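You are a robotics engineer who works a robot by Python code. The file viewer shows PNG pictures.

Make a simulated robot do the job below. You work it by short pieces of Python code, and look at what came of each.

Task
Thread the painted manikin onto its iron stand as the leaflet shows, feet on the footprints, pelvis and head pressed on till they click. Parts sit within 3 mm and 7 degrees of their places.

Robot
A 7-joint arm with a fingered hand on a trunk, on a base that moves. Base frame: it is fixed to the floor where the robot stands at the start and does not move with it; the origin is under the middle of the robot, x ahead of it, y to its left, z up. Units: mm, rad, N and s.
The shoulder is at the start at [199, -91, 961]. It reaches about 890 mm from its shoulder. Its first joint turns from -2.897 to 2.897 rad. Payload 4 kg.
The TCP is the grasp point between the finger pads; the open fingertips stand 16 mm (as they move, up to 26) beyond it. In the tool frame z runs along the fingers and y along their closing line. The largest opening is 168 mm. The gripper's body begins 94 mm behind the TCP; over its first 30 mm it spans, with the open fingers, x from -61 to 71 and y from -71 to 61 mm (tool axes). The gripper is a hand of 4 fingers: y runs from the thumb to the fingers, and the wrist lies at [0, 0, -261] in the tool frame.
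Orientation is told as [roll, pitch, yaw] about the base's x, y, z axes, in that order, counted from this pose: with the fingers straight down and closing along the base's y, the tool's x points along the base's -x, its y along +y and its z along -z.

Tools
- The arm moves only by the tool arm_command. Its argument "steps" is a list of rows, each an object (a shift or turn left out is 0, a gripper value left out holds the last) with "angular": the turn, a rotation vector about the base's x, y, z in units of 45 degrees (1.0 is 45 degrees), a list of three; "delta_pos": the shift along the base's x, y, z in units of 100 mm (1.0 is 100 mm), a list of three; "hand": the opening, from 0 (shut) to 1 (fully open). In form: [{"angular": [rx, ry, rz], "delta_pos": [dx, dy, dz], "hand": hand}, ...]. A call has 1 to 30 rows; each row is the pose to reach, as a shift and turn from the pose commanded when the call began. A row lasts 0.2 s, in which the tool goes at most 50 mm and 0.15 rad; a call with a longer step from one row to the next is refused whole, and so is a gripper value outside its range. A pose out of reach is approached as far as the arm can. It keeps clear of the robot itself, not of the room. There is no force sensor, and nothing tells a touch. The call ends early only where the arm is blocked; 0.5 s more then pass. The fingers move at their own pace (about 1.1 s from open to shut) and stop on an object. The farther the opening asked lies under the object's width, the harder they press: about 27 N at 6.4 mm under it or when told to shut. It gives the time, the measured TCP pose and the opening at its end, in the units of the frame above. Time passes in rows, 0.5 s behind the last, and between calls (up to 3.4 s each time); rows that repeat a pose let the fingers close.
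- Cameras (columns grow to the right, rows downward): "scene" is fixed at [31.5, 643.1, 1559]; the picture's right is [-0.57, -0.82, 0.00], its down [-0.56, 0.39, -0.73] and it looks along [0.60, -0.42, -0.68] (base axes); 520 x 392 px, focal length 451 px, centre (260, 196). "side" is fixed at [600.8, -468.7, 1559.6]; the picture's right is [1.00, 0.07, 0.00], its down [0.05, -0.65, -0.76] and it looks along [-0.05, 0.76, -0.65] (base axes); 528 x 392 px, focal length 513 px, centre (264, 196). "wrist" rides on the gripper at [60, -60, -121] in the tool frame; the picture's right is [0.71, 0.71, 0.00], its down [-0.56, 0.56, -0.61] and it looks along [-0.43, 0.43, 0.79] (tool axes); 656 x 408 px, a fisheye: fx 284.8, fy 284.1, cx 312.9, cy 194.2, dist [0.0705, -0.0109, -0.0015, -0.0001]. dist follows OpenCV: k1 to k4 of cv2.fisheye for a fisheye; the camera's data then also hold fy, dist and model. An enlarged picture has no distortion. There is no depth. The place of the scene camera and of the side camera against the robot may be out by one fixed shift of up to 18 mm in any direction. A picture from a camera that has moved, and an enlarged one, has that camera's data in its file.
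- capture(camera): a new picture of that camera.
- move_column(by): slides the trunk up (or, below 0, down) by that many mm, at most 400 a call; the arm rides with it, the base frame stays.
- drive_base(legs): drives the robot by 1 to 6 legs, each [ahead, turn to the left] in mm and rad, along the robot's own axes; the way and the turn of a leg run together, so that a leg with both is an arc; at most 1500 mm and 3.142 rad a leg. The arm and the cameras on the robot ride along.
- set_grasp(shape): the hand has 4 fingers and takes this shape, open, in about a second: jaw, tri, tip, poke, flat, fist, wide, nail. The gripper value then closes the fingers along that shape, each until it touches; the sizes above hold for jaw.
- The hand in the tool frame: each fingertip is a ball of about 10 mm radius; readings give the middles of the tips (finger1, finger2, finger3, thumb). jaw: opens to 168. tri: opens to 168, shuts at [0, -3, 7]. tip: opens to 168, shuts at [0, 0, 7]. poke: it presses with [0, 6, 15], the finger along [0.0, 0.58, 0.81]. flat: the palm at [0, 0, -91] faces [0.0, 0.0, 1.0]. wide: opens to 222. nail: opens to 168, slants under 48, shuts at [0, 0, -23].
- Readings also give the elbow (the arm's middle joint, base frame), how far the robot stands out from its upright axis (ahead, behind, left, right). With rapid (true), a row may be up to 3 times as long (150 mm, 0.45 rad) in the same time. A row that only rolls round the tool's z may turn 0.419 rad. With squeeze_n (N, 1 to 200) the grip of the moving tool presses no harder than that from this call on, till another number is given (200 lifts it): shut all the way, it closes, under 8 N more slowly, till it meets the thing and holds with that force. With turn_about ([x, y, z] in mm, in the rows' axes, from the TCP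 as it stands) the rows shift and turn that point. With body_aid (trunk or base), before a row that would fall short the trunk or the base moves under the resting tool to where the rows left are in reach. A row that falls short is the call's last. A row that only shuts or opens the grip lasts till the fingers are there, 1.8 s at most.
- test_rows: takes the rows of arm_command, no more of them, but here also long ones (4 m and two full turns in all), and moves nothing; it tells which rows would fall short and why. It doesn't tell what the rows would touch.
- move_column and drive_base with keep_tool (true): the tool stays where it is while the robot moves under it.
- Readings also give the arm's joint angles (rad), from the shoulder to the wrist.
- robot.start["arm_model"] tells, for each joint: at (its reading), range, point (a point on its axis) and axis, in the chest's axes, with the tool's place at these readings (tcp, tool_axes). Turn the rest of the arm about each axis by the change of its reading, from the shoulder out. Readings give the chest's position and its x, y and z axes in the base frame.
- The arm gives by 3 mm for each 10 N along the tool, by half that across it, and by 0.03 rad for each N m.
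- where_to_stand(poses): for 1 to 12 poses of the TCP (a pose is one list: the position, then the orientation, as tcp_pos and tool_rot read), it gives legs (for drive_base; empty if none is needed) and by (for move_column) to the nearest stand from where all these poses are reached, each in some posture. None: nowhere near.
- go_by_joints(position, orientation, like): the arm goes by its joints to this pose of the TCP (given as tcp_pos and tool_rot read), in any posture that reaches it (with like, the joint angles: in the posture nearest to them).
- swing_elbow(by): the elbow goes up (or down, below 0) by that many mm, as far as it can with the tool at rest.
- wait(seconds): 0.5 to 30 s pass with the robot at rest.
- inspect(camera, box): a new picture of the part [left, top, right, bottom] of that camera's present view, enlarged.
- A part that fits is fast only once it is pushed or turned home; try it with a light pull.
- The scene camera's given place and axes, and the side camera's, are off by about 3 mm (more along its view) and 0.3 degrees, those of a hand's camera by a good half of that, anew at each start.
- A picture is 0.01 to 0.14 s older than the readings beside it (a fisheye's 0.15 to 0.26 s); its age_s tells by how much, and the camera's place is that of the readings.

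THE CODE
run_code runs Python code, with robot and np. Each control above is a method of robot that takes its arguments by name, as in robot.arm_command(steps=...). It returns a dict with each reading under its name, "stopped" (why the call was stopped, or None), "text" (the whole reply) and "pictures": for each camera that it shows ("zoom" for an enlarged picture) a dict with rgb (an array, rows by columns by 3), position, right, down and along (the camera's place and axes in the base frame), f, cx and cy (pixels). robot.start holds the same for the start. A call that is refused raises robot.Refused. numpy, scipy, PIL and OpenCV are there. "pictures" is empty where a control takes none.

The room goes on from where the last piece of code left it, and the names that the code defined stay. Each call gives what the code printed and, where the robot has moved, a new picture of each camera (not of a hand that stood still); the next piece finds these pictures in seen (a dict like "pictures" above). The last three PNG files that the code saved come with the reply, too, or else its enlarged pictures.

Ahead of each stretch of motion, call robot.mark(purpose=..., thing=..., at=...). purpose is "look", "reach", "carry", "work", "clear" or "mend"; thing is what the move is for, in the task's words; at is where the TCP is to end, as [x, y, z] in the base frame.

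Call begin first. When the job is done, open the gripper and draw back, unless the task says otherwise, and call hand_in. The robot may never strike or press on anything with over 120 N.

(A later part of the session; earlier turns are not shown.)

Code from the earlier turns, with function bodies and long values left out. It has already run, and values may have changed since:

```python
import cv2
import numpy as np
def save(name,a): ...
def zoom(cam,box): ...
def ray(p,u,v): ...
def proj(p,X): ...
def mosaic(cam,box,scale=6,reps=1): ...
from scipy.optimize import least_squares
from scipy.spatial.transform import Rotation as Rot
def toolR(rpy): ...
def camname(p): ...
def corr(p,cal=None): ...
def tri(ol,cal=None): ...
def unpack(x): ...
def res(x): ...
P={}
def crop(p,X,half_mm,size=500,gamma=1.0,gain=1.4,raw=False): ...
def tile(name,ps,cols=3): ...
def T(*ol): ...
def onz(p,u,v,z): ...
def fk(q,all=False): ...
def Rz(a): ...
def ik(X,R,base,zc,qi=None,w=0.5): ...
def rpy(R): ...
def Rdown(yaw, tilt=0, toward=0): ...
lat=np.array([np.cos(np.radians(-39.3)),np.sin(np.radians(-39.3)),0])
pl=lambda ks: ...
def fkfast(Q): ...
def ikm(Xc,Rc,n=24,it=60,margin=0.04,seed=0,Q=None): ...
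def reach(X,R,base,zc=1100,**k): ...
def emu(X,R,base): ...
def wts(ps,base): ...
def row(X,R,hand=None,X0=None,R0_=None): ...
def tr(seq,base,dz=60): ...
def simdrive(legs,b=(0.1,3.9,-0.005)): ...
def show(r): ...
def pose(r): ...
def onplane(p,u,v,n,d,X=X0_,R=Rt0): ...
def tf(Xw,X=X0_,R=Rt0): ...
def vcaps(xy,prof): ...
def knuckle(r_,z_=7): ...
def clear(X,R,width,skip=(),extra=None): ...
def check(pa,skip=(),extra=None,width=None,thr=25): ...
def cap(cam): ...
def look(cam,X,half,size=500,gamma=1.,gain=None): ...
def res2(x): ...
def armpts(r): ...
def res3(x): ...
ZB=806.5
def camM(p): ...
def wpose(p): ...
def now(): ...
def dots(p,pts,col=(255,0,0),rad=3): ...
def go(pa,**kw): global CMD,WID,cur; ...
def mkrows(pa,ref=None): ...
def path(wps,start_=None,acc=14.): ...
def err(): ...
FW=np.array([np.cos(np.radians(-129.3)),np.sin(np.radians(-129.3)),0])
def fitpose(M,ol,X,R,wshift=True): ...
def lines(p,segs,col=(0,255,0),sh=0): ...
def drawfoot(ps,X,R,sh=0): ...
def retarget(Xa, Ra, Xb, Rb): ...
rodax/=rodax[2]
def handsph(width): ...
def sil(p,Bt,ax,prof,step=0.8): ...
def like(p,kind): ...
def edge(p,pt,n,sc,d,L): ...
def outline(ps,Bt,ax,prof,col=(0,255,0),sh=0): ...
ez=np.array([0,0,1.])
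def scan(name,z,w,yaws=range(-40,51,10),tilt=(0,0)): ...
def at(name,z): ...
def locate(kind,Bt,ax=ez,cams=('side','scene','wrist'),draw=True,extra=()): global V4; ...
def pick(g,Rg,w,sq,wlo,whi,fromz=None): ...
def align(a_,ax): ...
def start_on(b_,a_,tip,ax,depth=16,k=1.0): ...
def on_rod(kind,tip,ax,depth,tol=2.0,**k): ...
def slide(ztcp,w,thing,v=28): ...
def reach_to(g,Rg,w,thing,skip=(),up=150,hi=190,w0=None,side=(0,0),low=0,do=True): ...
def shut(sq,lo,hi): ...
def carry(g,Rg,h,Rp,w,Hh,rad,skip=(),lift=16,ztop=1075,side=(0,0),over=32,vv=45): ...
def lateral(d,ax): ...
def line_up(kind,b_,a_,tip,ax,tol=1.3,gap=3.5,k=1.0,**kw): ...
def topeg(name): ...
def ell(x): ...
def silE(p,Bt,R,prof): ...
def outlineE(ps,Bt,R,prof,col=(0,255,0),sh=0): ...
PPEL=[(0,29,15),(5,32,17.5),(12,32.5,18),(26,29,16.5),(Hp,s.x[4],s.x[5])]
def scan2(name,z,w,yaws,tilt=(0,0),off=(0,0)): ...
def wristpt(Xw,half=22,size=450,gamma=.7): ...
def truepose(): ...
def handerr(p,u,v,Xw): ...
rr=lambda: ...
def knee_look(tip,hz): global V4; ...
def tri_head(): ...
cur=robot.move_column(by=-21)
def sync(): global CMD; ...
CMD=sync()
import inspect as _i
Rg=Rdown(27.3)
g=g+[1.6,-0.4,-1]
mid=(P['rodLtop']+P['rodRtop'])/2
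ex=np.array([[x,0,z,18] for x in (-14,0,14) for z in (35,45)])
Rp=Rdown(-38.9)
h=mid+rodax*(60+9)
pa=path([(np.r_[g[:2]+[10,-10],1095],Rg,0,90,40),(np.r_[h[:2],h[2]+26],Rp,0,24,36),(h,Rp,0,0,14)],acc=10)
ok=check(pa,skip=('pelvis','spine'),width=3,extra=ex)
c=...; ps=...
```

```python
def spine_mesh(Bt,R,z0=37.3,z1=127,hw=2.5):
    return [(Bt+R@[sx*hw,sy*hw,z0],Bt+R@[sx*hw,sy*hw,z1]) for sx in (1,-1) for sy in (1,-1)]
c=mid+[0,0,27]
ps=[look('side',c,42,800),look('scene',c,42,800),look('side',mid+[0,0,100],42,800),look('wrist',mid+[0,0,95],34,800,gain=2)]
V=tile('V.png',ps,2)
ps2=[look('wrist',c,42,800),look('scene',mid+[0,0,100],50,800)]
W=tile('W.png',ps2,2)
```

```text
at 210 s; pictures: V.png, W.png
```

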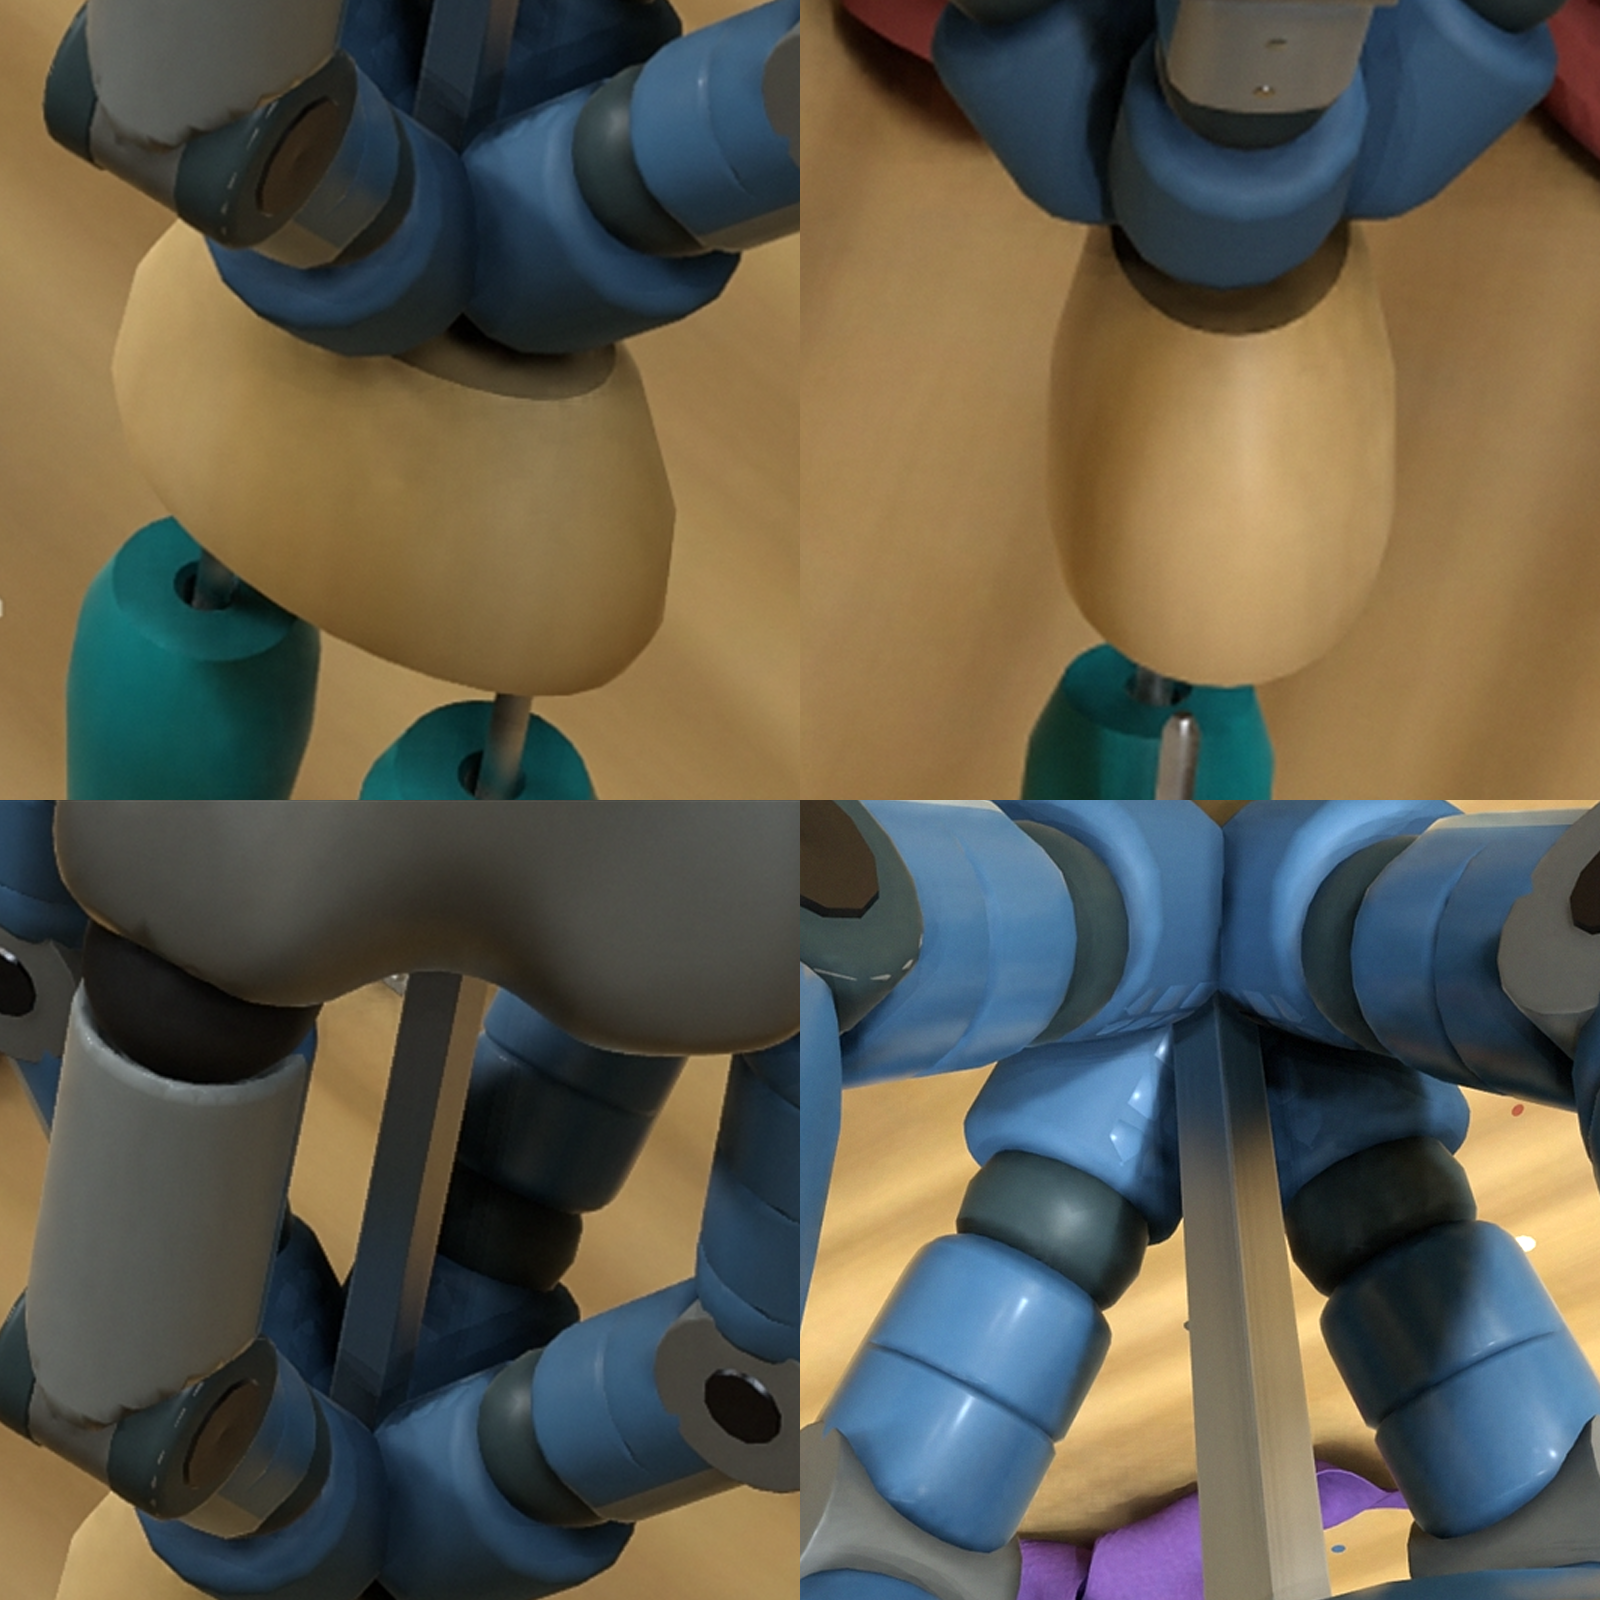

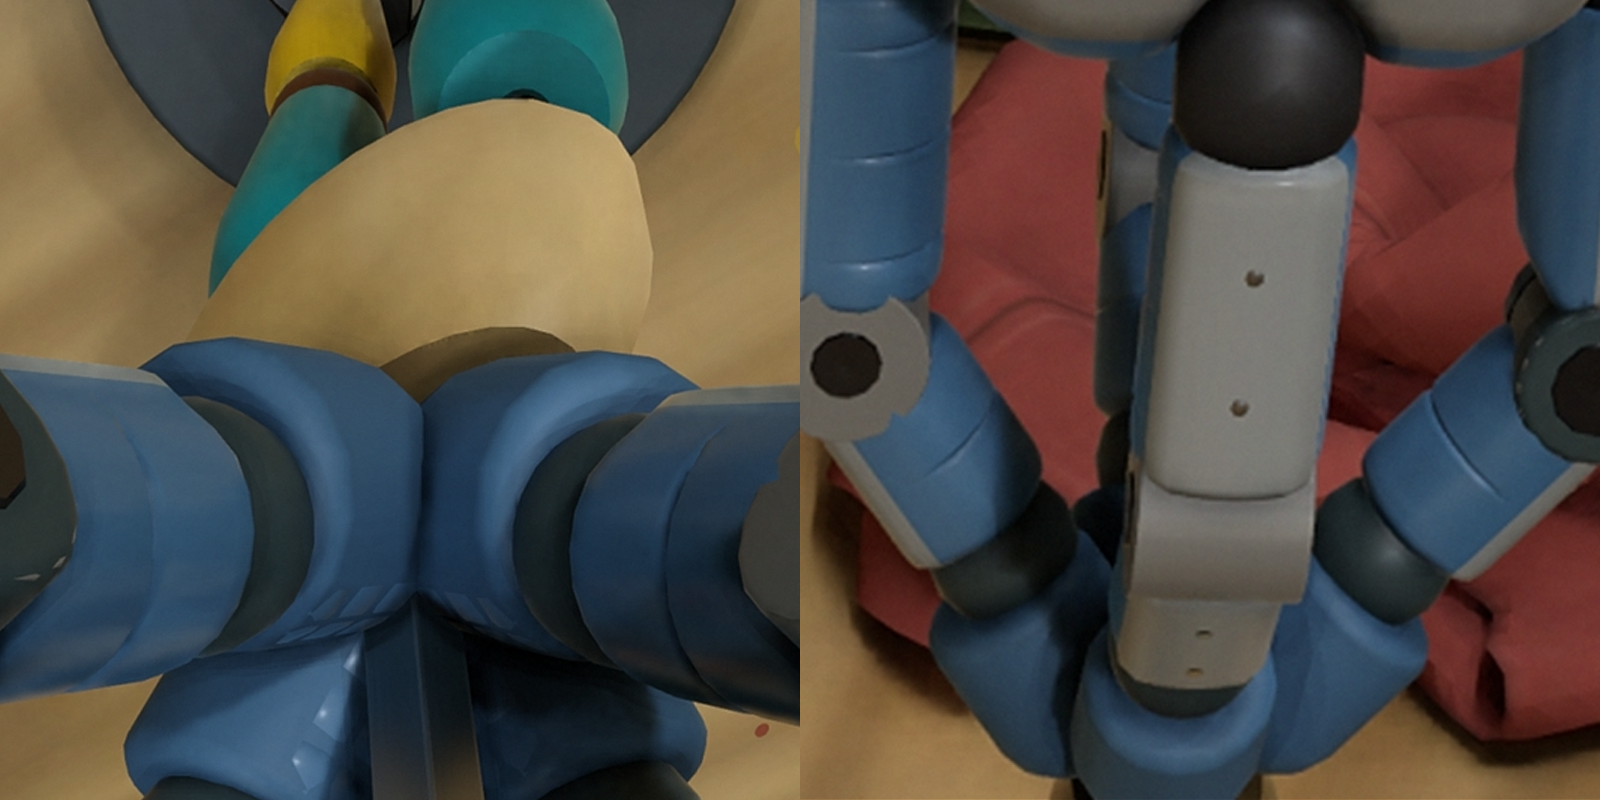

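```python
SIL=[(V[0],[(176,220),(135,268),(112,365),(118,430),(135,470),(172,516),(200,547),(240,580),(300,616),(380,658),(440,680),(500,692),(565,696),(605,685),(635,662),(661,622),(675,510),(660,440),(642,378),(628,350)]),
(V[1],[(1098,228),(1075,285),(1056,350),(1049,420),(1048,500),(1057,565),(1078,612),(1105,645),(1150,670),(1200,685),(1250,686),(1300,672),(1340,645),(1372,595),(1390,540),(1396,470),(1395,380),(1384,305),(1366,230)]),
(W[0],[(190,337),(210,295),(255,238),(305,188),(350,155),(390,130),(440,111),(490,100),(540,101),(585,112),(615,133),(636,168),(653,255),(648,310),(635,350)])]
RIM=[(V[0],[(395,358),(440,380),(490,394),(545,400),(590,391),(610,374),(615,352)]),(V[1],[(1112,230),(1122,265),(1150,302),(1190,326),(1240,335),(1280,327),(1320,302),(1343,266),(1351,230)]),(W[0],[(383,366),(430,343),(480,329),(525,327),(560,336),(574,350)])]
SPN=[(V[2],[[(409,975),(372,1190),(333,1395)],[(462,976),(422,1190),(383,1400)],[(493,990),(455,1170),(412,1375)]]),(V[3],[[(1175,1050),(1187,1320),(1203,1595)],[(1215,1020),(1240,1320),(1268,1595)],[(1259,1035),(1294,1320),(1331,1590)]])]
from scipy.spatial import ConvexHull
def hulld(uv,pts):
    e=ConvexHull(uv).equations;return (np.array(pts,float)@e[:,:2].T+e[:,2]).max(1)
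def ringsE(Bt,R,prof,n=96):
    a_=np.linspace(0,2*np.pi,n,endpoint=False)
    return np.concatenate([Bt+np.c_[ra*np.cos(a_),rb*np.sin(a_),h+0*a_]@R.T for h,ra,rb in prof])
def fitpel(B0,R0_,SIL,RIM,SPN,prof0,free=True,hw0=2.5):
    def un(x):
        R=Rot.from_rotvec(np.radians(x[3:6])).as_matrix()@R0_
        pr=[(h,ra+x[10+i],(rb/ra+x[9]*.01)*(ra+x[10+i])) for i,(h,ra,rb) in enumerate(prof0)]
        return B0+x[:3],R,pr
    def f(x):
        Bt,R,pr=un(x);r=[x[6:9]*.3,x[9:]*(0.1 if free else 30)]
        def cam(p):
            q=corr(p);sh=x[6:9] if camname(p)=='wrist' else 0
            return q,sh,p['f']/((Bt-q['position'])@q['along'])
        for p,pts in SIL: q,sh,sc=cam(p);r.append(hulld(proj(q,ringsE(Bt-sh,R,pr)),pts)/sc)
        for p,pts in RIM: q,sh,sc=cam(p);r.append(hulld(proj(q,ringsE(Bt-sh,R,pr[-1:])),pts)/sc)
        hw=hw0+x[-1]*.3
        for p,es in SPN:
            q,sh,sc=cam(p);ed=spine_mesh(Bt-sh,R,hw=hw)
            ed.sort(key=lambda e:np.linalg.norm(e[0]-q['position']));ed=ed[:3];ed.sort(key=lambda e:proj(q,e[0])[0][0])
            for e,pts in zip(ed,es):
                for u,v in pts:
                    o,d=ray(q,u,v);n=np.cross(d,R[:,2]);r.append([2*(e[0]-o)@n/np.linalg.norm(n)])
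        return np.concatenate(r)
    s=least_squares(f,np.zeros(11+len(prof0)),diff_step=None,x_scale=1.);Bt,R,pr=un(s.x)
    print('bottom',Bt,'rot',np.degrees(Rot.from_matrix(R@R0_.T).as_rotvec()),'wshift',s.x[6:9],'rms',np.sqrt((s.fun**2).mean()),'hw',hw0+s.x[-1]*.3);print(np.round(pr,1).tolist())
    return Bt,R,pr
pr0=[(0,28,15.3),(4,31.5,17.2),(12,33.5,18.3),(26,29.5,16.1),(37.3,22.5,12.3)]
Bp,Rpe,prp=fitpel(mid+[0,0,9],Rz(-38.9),SIL,RIM,SPN,pr0)
print(Bp-mid,(Bp-mid)@lat,(Bp-mid)@FW, Bp-pose(cur)[0])
```

```text
bottom [ 698.4    -2.83 1011.72] rot [-3.23  1.45  0.76] wshift [ 0.22 -1.3  -0.8 ] rms 0.33100192958050817 hw 2.992828196340647
[[0.0, 30.5, 16.9], [4.0, 32.4, 18.0], [12.0, 33.4, 18.5], [26.0, 29.5, 16.4], [37.3, 22.4, 12.4]]
[-1.1  -3.31 10.74] 1.2397726621606129 3.2586617328261105 [ -2.    -3.73 -57.88]
at 210 s; pictures: none, as the robot has not moved
```

```python
Rt=align(ez,rodax/np.linalg.norm(rodax))@Rz(-38.9)
D=Rt@Rpe.T;e=mid+rodax*3.5
X1=e+D@(CMD[0]-Bp);R1=D@CMD[1]
go(path([(X1,R1,0,0,6)],acc=6))
c=e+[0,0,18]
ps=[look('side',c,42,800),look('scene',c,42,800),look('side',e+[0,0,90],42,800),look('wrist',c,42,800)]
outlineE(ps,e,Rt,prp);outlineE(ps,e,Rt,prp[-1:],col=(255,0,0))
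for p in ps[2:]: lines(p,spine_mesh(e,Rt,hw=3))
V=tile('V.png',ps,2)
```

```text
t 211.4 tcp [ 697.5    1.1 1063.7] err [-0.94  0.1   0.85] [-0.34 -0.12 -0.07] w 3.2 [[9.4, 0.6, 7.4], [-0.1, 8.0, 7.3], [-10.1, 0.3, 6.3], [0.8, -11.1, 6.9]] q [0.201, -1.587, 0.548, 0.998, -0.775, 1.536, 0.393] zc 1076.0
at 211 s; pictures: scene, wrist, side, V.png
```

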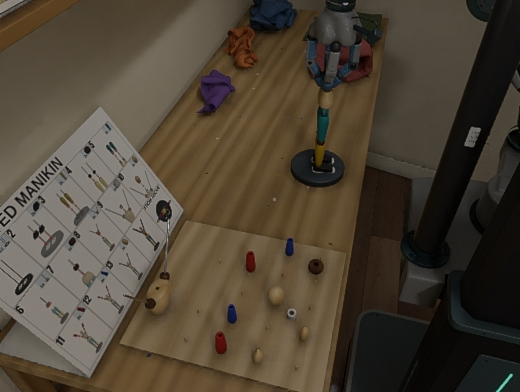

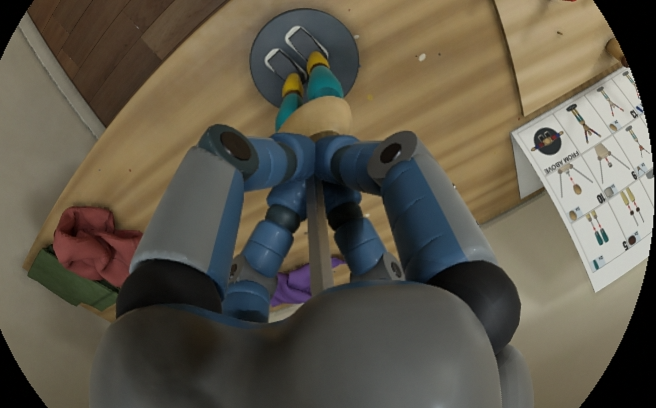

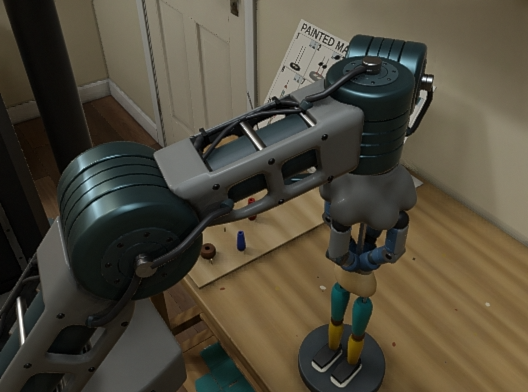

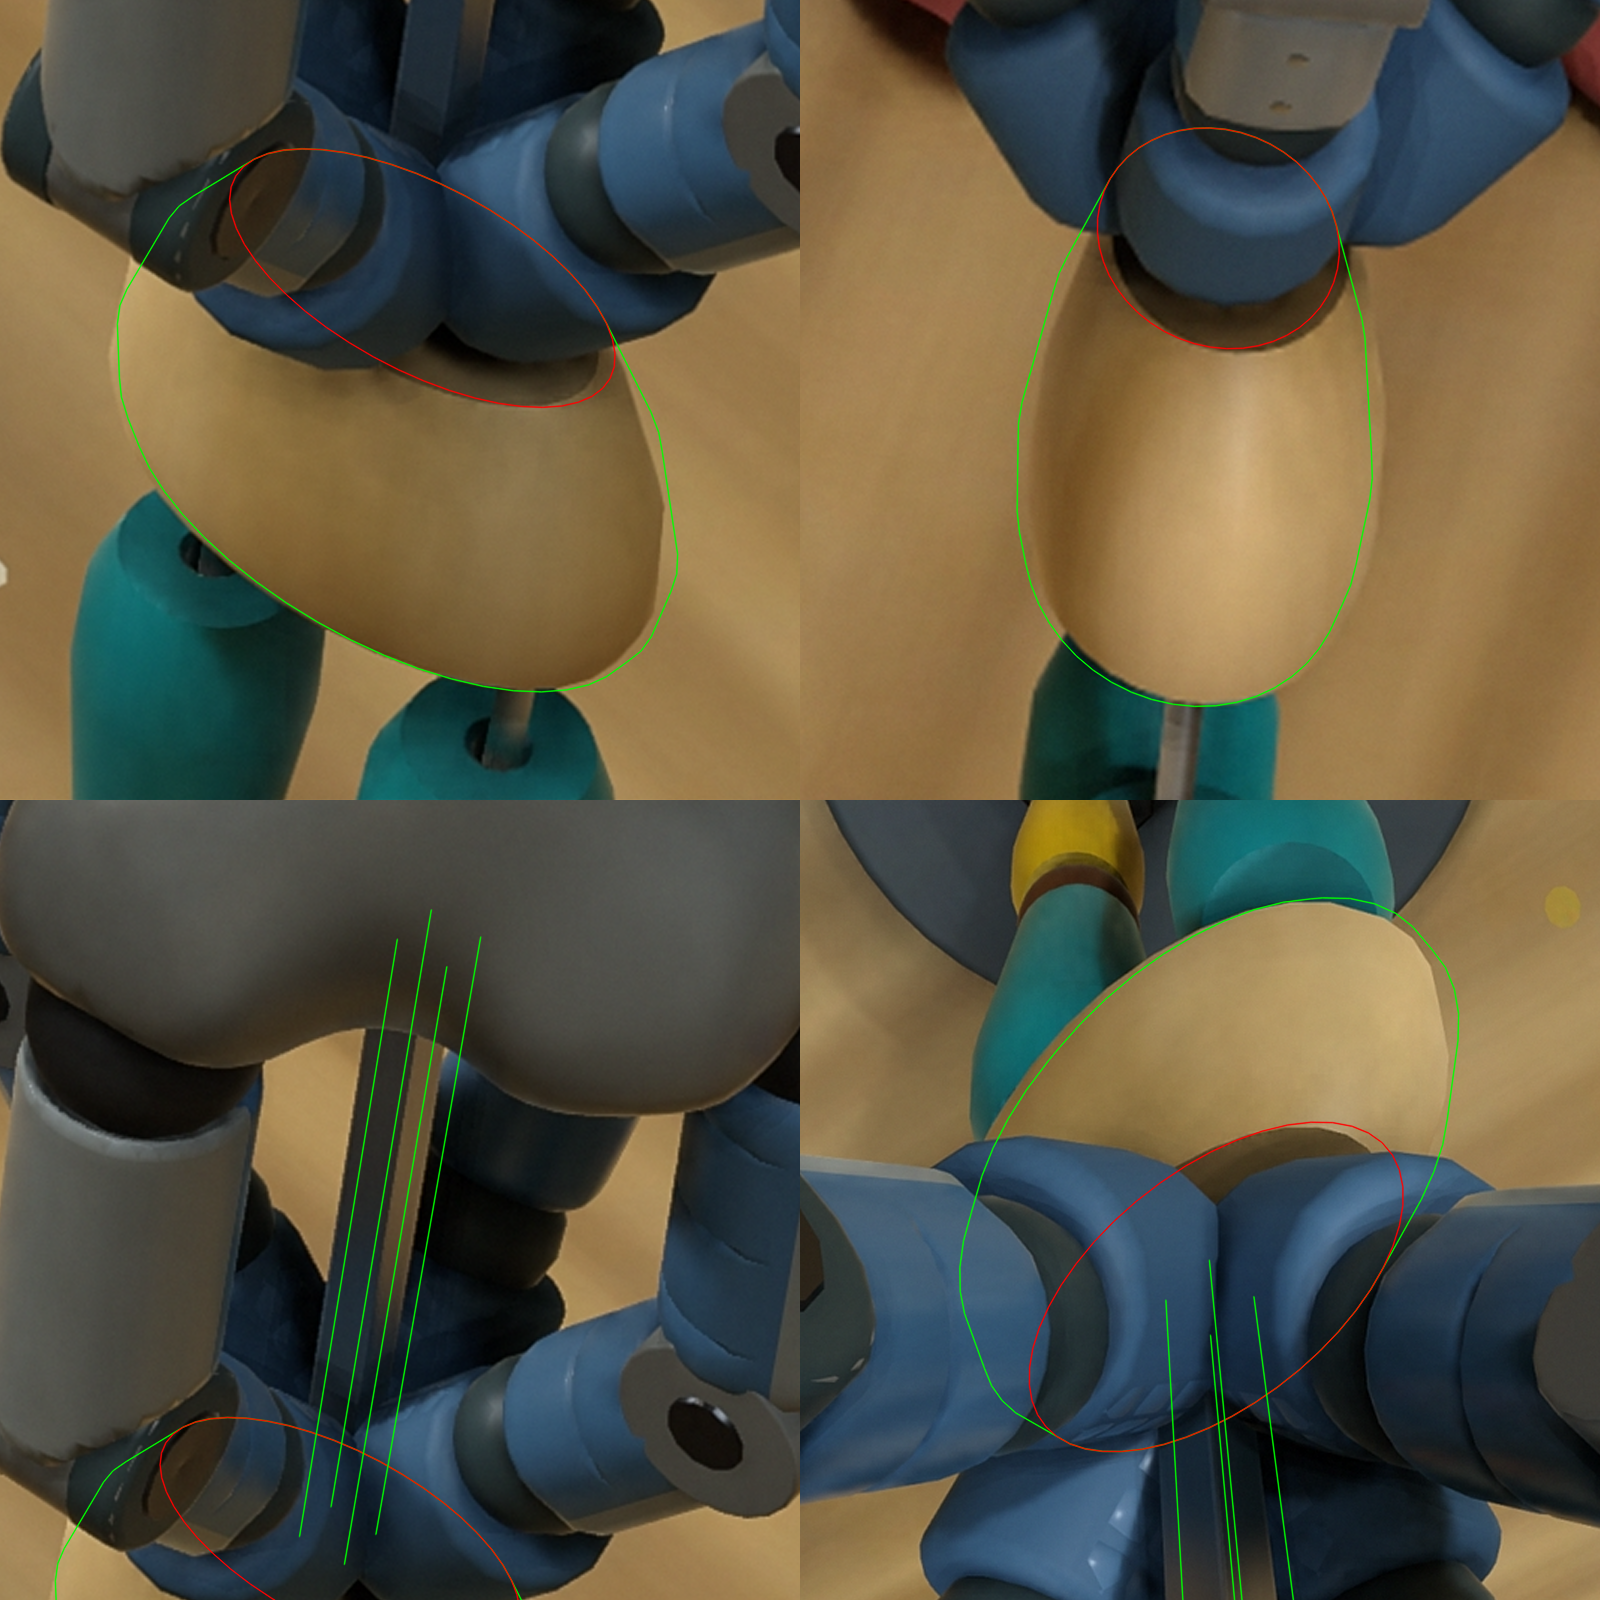

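```python
X1=CMD[0]+[1.5,0.6,0]
go(path([(X1-rodax*1,None,0,0,3),(X1-rodax*13,None,0,0,4)],acc=5))
def pel_view(e,name='V.png',sz=600):
    c=e+[0,0,15]
    ps=[look('side',c,45,sz),look('scene',c,45,sz),look('wrist',c,45,sz)]
    outlineE(ps,e,Rt,prp);outlineE(ps,e,Rt,prp[-1:],col=(255,0,0))
    return tile(name,ps,3)
V=pel_view(mid+rodax*(4.2-13))
```

```text
t 212.7 tcp [ 699.3    2.6 1050.3] err [-0.71  1.05  0.45] [-0.34 -0.12 -0.07] w 3.2 [[9.4, 0.6, 7.4], [-0.1, 8.0, 7.3], [-10.1, 0.3, 6.3], [0.8, -11.1, 6.9]] q [0.276, -1.66, 0.623, 0.923, -0.791, 1.536, 0.407] zc 1076.0
at 213 s; pictures: scene, wrist, side, V.png
```

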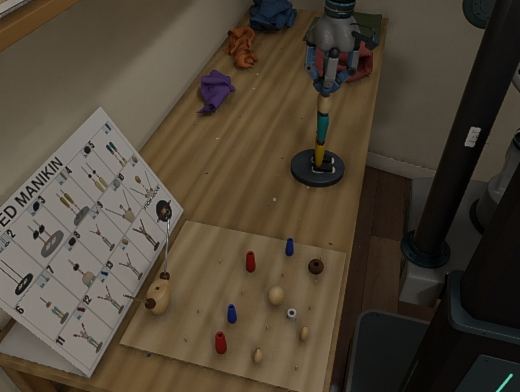

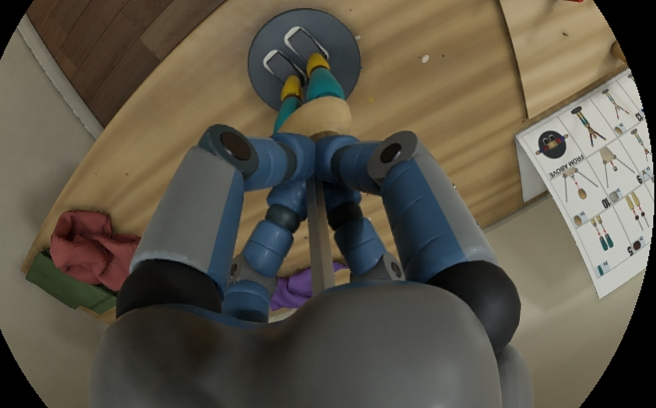

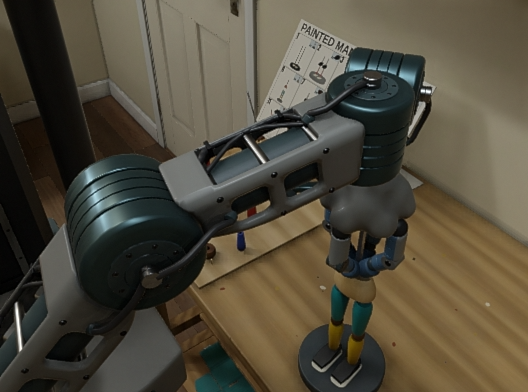

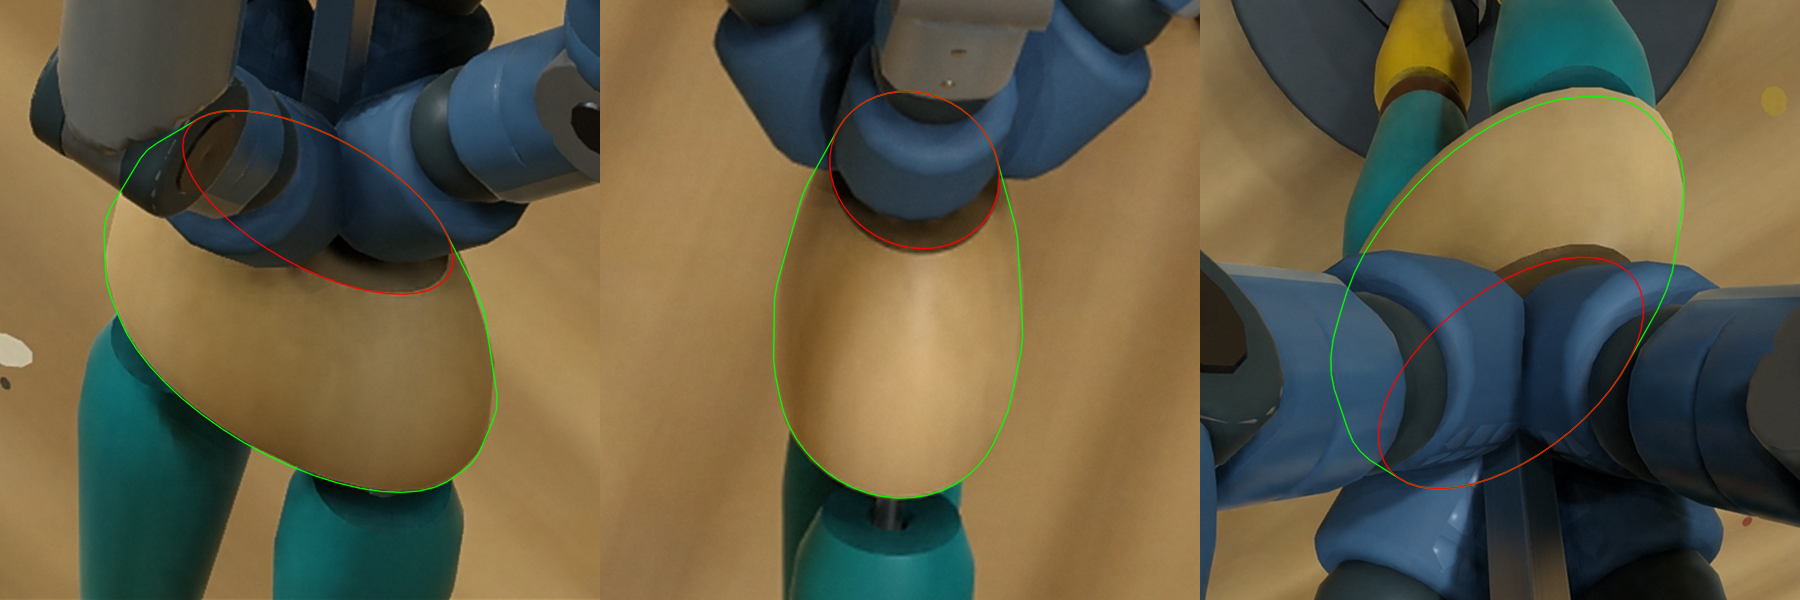

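```python
robot.mark(purpose='work',thing='pelvis',at=[float(v) for v in CMD[0]-rodax*8])
X0=CMD[0].copy();z0=pose(cur)[0][2]
go(path([(X0-rodax*12.5,None,0,0,3)],acc=4))
print('moved',z0-pose(cur)[0][2])
V=pel_view(mid-rodax*16.7)
```

```text
t 214.2 tcp [ 699.6    1.2 1039.8] err [-0.48 -0.3   2.45] [-0.25 -0.19 -0.07] w 3.2 [[9.4, 0.6, 7.4], [-0.1, 8.0, 7.3], [-10.1, 0.3, 6.3], [0.8, -11.1, 6.9]] q [0.347, -1.723, 0.688, 0.855, -0.808, 1.536, 0.417] zc 1076.1
moved 10.5
at 214 s; pictures: scene, wrist, side, V.png
```

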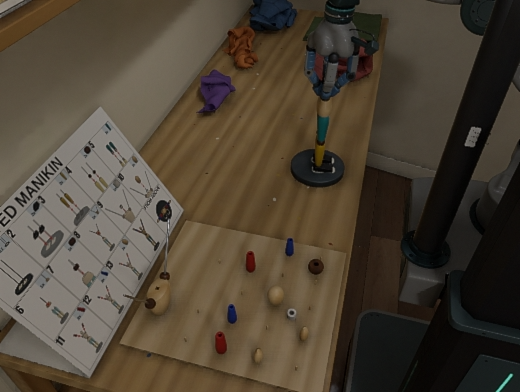

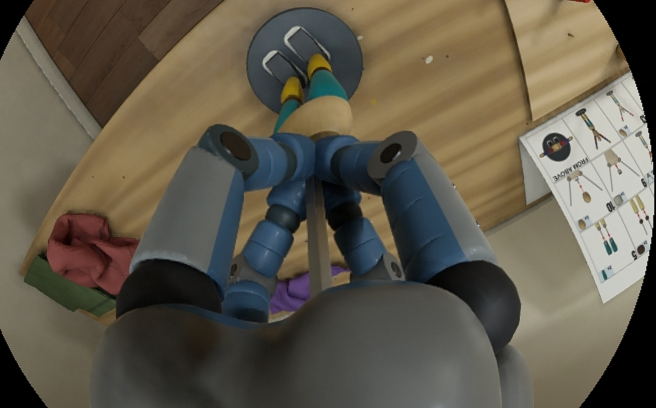

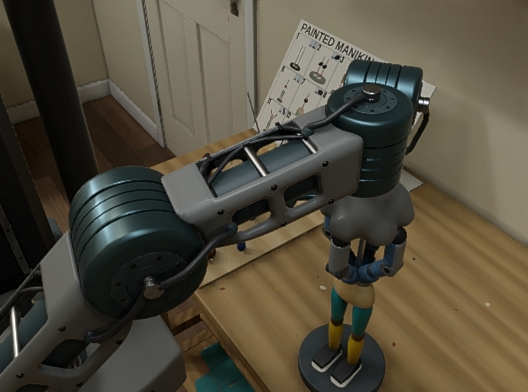

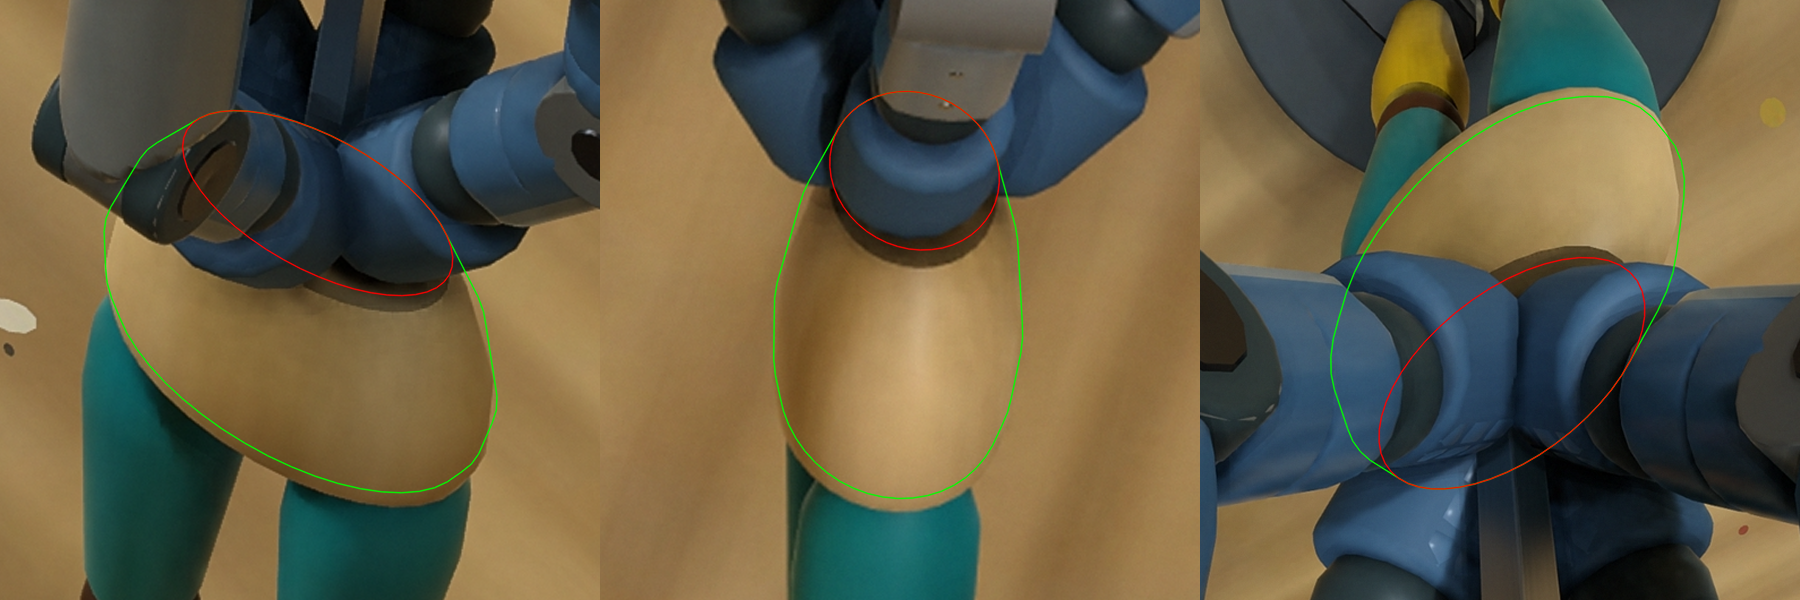

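```python
def zshift(p0,p1,box):
    # vertical shift in px between two crops inside box
    a=cv2.cvtColor(p0['rgb'].astype(np.uint8),cv2.COLOR_RGB2GRAY).astype(np.float32);b=cv2.cvtColor(p1['rgb'].astype(np.uint8),cv2.COLOR_RGB2GRAY).astype(np.float32)
    l,t,r,bt=box;m=cv2.matchTemplate(b[max(t-50,0):bt+50,l-20:r+20],a[t:bt,l:r],cv2.TM_CCOEFF_NORMED);_,s,_,loc=cv2.minMaxLoc(m)
    return loc[0]-20,loc[1]-(t-max(t-50,0)),round(s,2)
cpel=mid-rodax*2
s0=look('scene',cpel,45,600)
go(path([(X0-rodax*18.5,None,0,0,2.5)],acc=4))
print('moved',z0-pose(cur)[0][2])
s1=look('scene',cpel,45,600)
print(zshift(s0,s1,(200,440,420,540)))
V=pel_view(mid-rodax*19)
```

```text
t 215.2 tcp [ 699.6    2.  1038.1] err [-0.52  0.52  6.75] [-0.26 -0.56 -0.13] w 3.7 [[9.4, 0.6, 7.4], [-0.1, 8.0, 7.3], [-10.1, 0.3, 6.3], [0.2, -10.9, 4.7]] q [0.367, -1.742, 0.703, 0.834, -0.815, 1.536, 0.421] zc 1075.2
moved 12.200000000000045
(0, 0, 1.0)
at 215 s; pictures: scene, wrist, side, V.png
```

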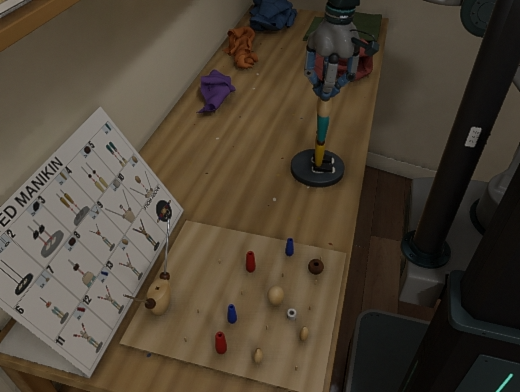

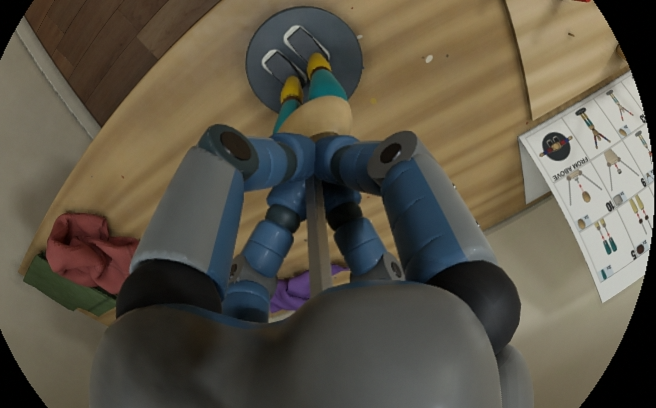

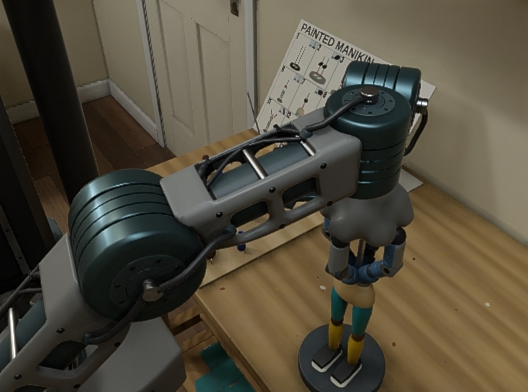

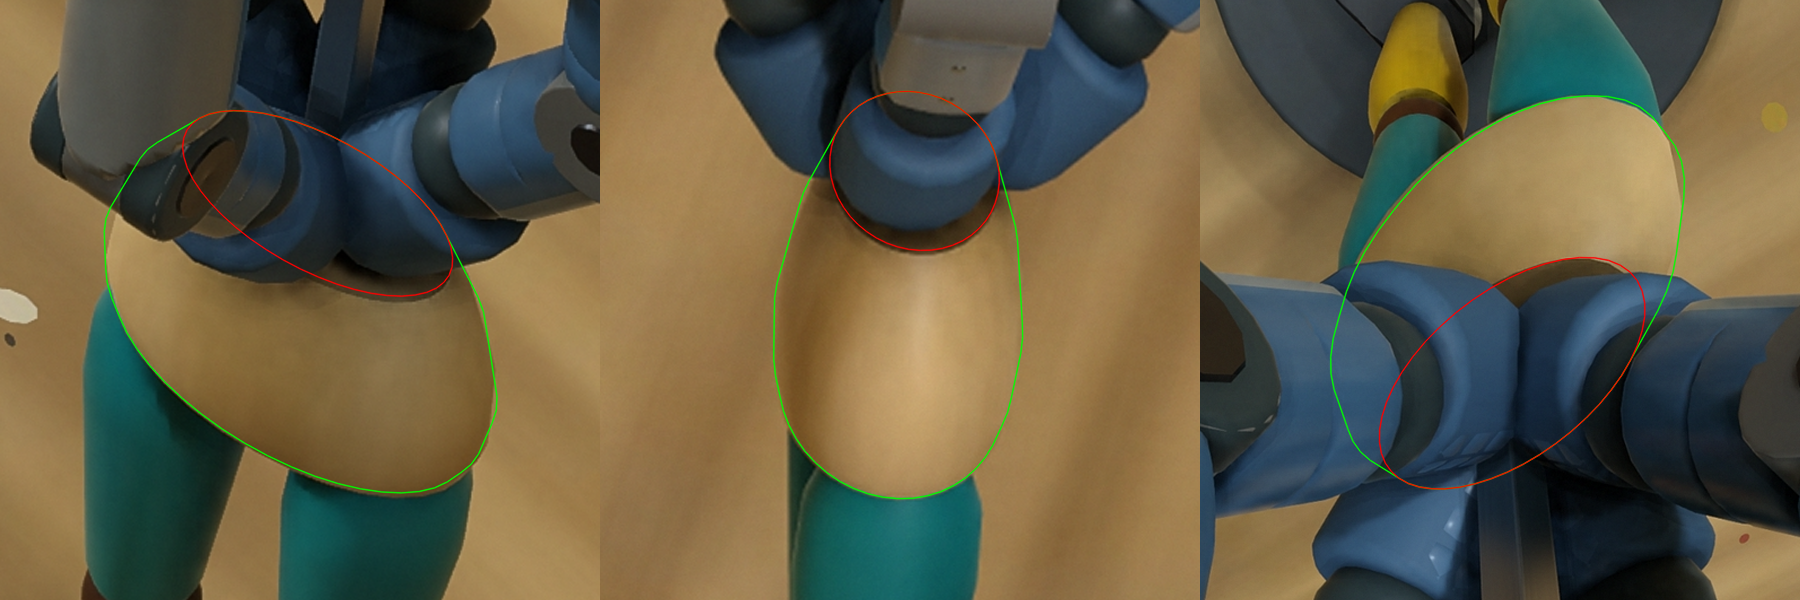

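```python
sb0=look('scene',np.array([700,0,815.]),75,600)
go(path([(X0-rodax*9.0,None,0,0,4)],acc=5))
print('tcp moved',z0-pose(cur)[0][2])
s2=look('scene',cpel,45,600);sb1=look('scene',np.array([700,0,815.]),75,600)
print('pelvis',zshift(s1,s2,(200,440,420,540)),'stand',zshift(sb0,sb1,(100,300,500,520)))
V=tile('V.png',[s1,s2,look('side',np.array([700,0,950.]),60,600)],3)
```

```text
t 216.3 tcp [ 701.1    1.  1039.1] err [ 1.04 -0.51 -1.75] [-0.48  0.07 -0.07] w 4.7 [[9.4, 0.6, 7.4], [-0.1, 8.0, 7.3], [-10.1, 0.3, 6.3], [0.2, -10.9, 4.7]] q [0.339, -1.716, 0.682, 0.864, -0.805, 1.536, 0.414] zc 1075.8
tcp moved 11.200000000000045
pelvis (0, 0, 1.0) stand (0, 0, 1.0)
at 216 s; pictures: scene, wrist, side, V.png
```

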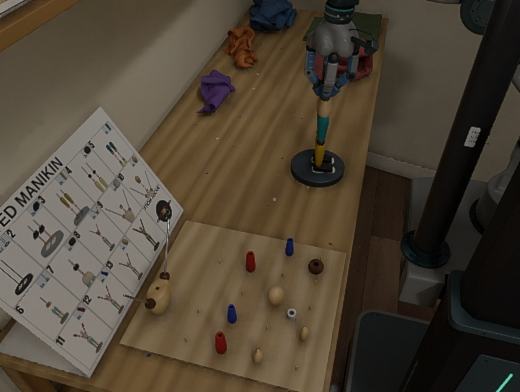

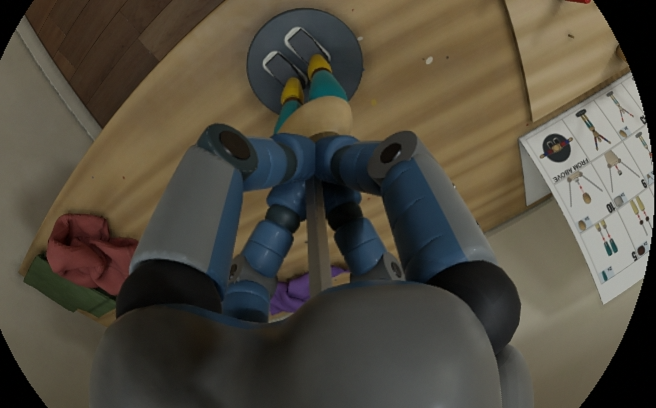

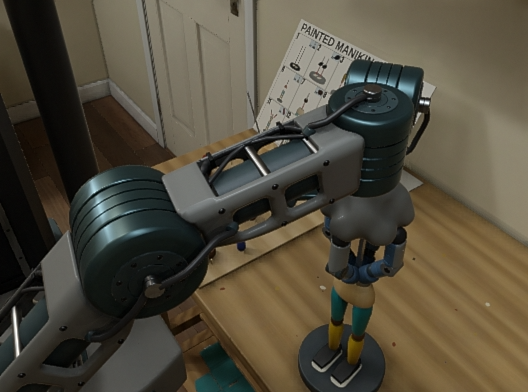

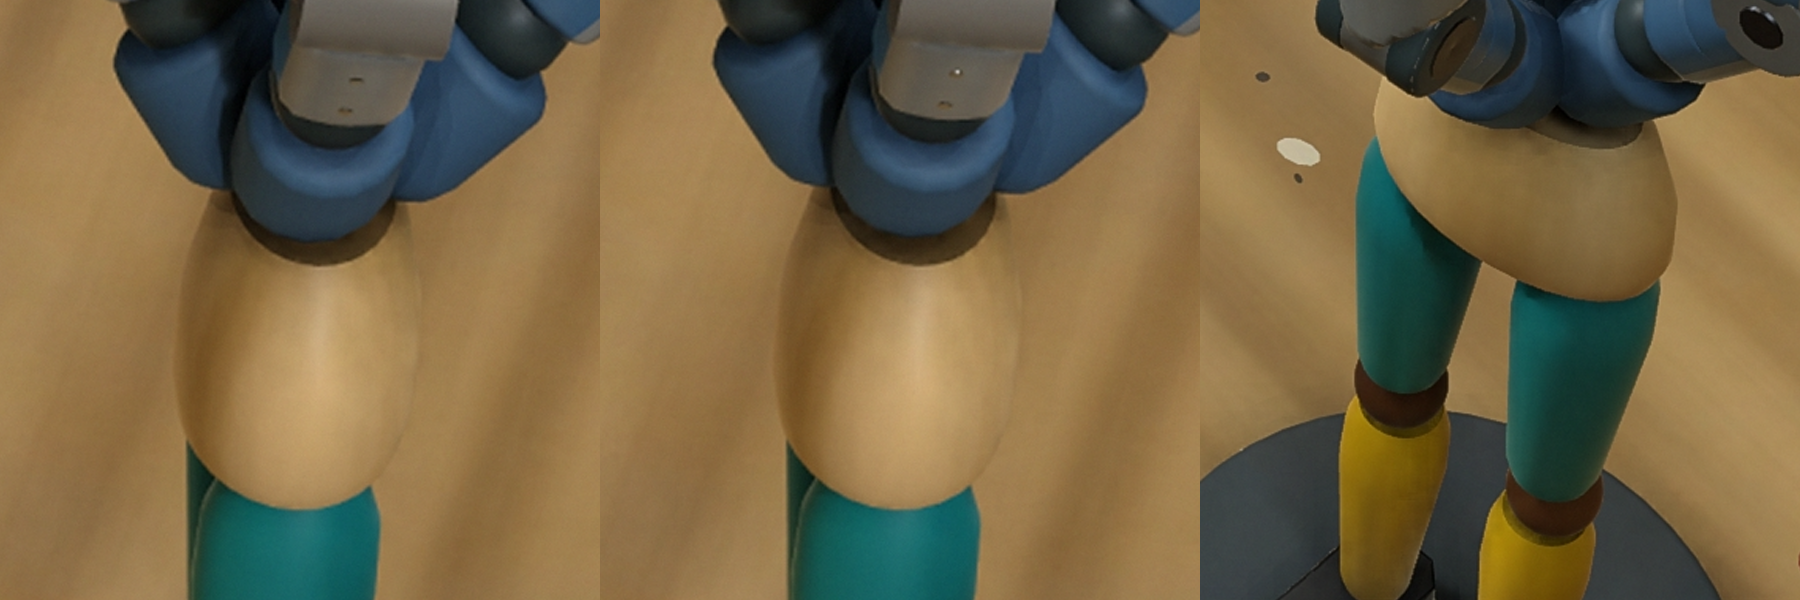

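```python
p=look('scene',mid+rodax*(4.2-13)+[0,0,15],45,600)
for z in (979,981,983,985):
    cc=P['rodLtop']-rodax*(1001-z)
    a_=np.linspace(0,2*np.pi,60);uv=proj(corr(p),cc+10.6*np.c_[np.cos(a_),np.sin(a_),0*a_]);print(z,uv[:,0].min()+600,uv[:,0].max()+600,uv[:,1].max())
for k in ('L','R'):
    b_,a_=locate('teal',P['rod'+k+'top']-rodax*(1001-912),cams=('side','scene'))
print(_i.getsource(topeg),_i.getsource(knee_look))
for y in range(-60,61,15):
    print(y,{k:round(v) for k,v in clear(at('waist',ZB+19),Rdown(y),46,skip=('waist','pelvis','spine')).items() if v<25})
```

```text
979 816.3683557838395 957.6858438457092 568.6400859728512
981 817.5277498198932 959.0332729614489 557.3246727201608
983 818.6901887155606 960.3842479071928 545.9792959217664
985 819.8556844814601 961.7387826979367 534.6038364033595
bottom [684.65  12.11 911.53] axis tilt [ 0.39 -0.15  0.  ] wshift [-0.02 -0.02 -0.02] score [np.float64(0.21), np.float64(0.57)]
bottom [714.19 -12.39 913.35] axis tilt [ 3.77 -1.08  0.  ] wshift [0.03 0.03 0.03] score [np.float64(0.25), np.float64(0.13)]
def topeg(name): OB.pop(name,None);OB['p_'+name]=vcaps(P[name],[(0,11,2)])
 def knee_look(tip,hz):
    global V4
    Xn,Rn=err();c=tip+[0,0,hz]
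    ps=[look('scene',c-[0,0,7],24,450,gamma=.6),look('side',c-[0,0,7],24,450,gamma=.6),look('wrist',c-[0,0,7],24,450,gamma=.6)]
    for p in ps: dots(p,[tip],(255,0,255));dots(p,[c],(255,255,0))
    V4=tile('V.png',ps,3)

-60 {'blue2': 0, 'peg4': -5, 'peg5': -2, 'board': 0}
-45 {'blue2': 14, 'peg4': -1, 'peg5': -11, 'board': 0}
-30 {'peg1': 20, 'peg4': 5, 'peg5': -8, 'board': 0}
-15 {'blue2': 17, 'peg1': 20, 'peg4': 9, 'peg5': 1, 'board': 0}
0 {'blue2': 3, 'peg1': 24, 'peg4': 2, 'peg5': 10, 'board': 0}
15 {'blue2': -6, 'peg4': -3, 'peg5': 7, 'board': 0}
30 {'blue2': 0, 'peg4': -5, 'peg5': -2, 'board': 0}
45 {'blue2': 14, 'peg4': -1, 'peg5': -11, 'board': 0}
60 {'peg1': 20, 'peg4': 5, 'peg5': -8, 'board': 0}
at 216 s; pictures: V.png
```

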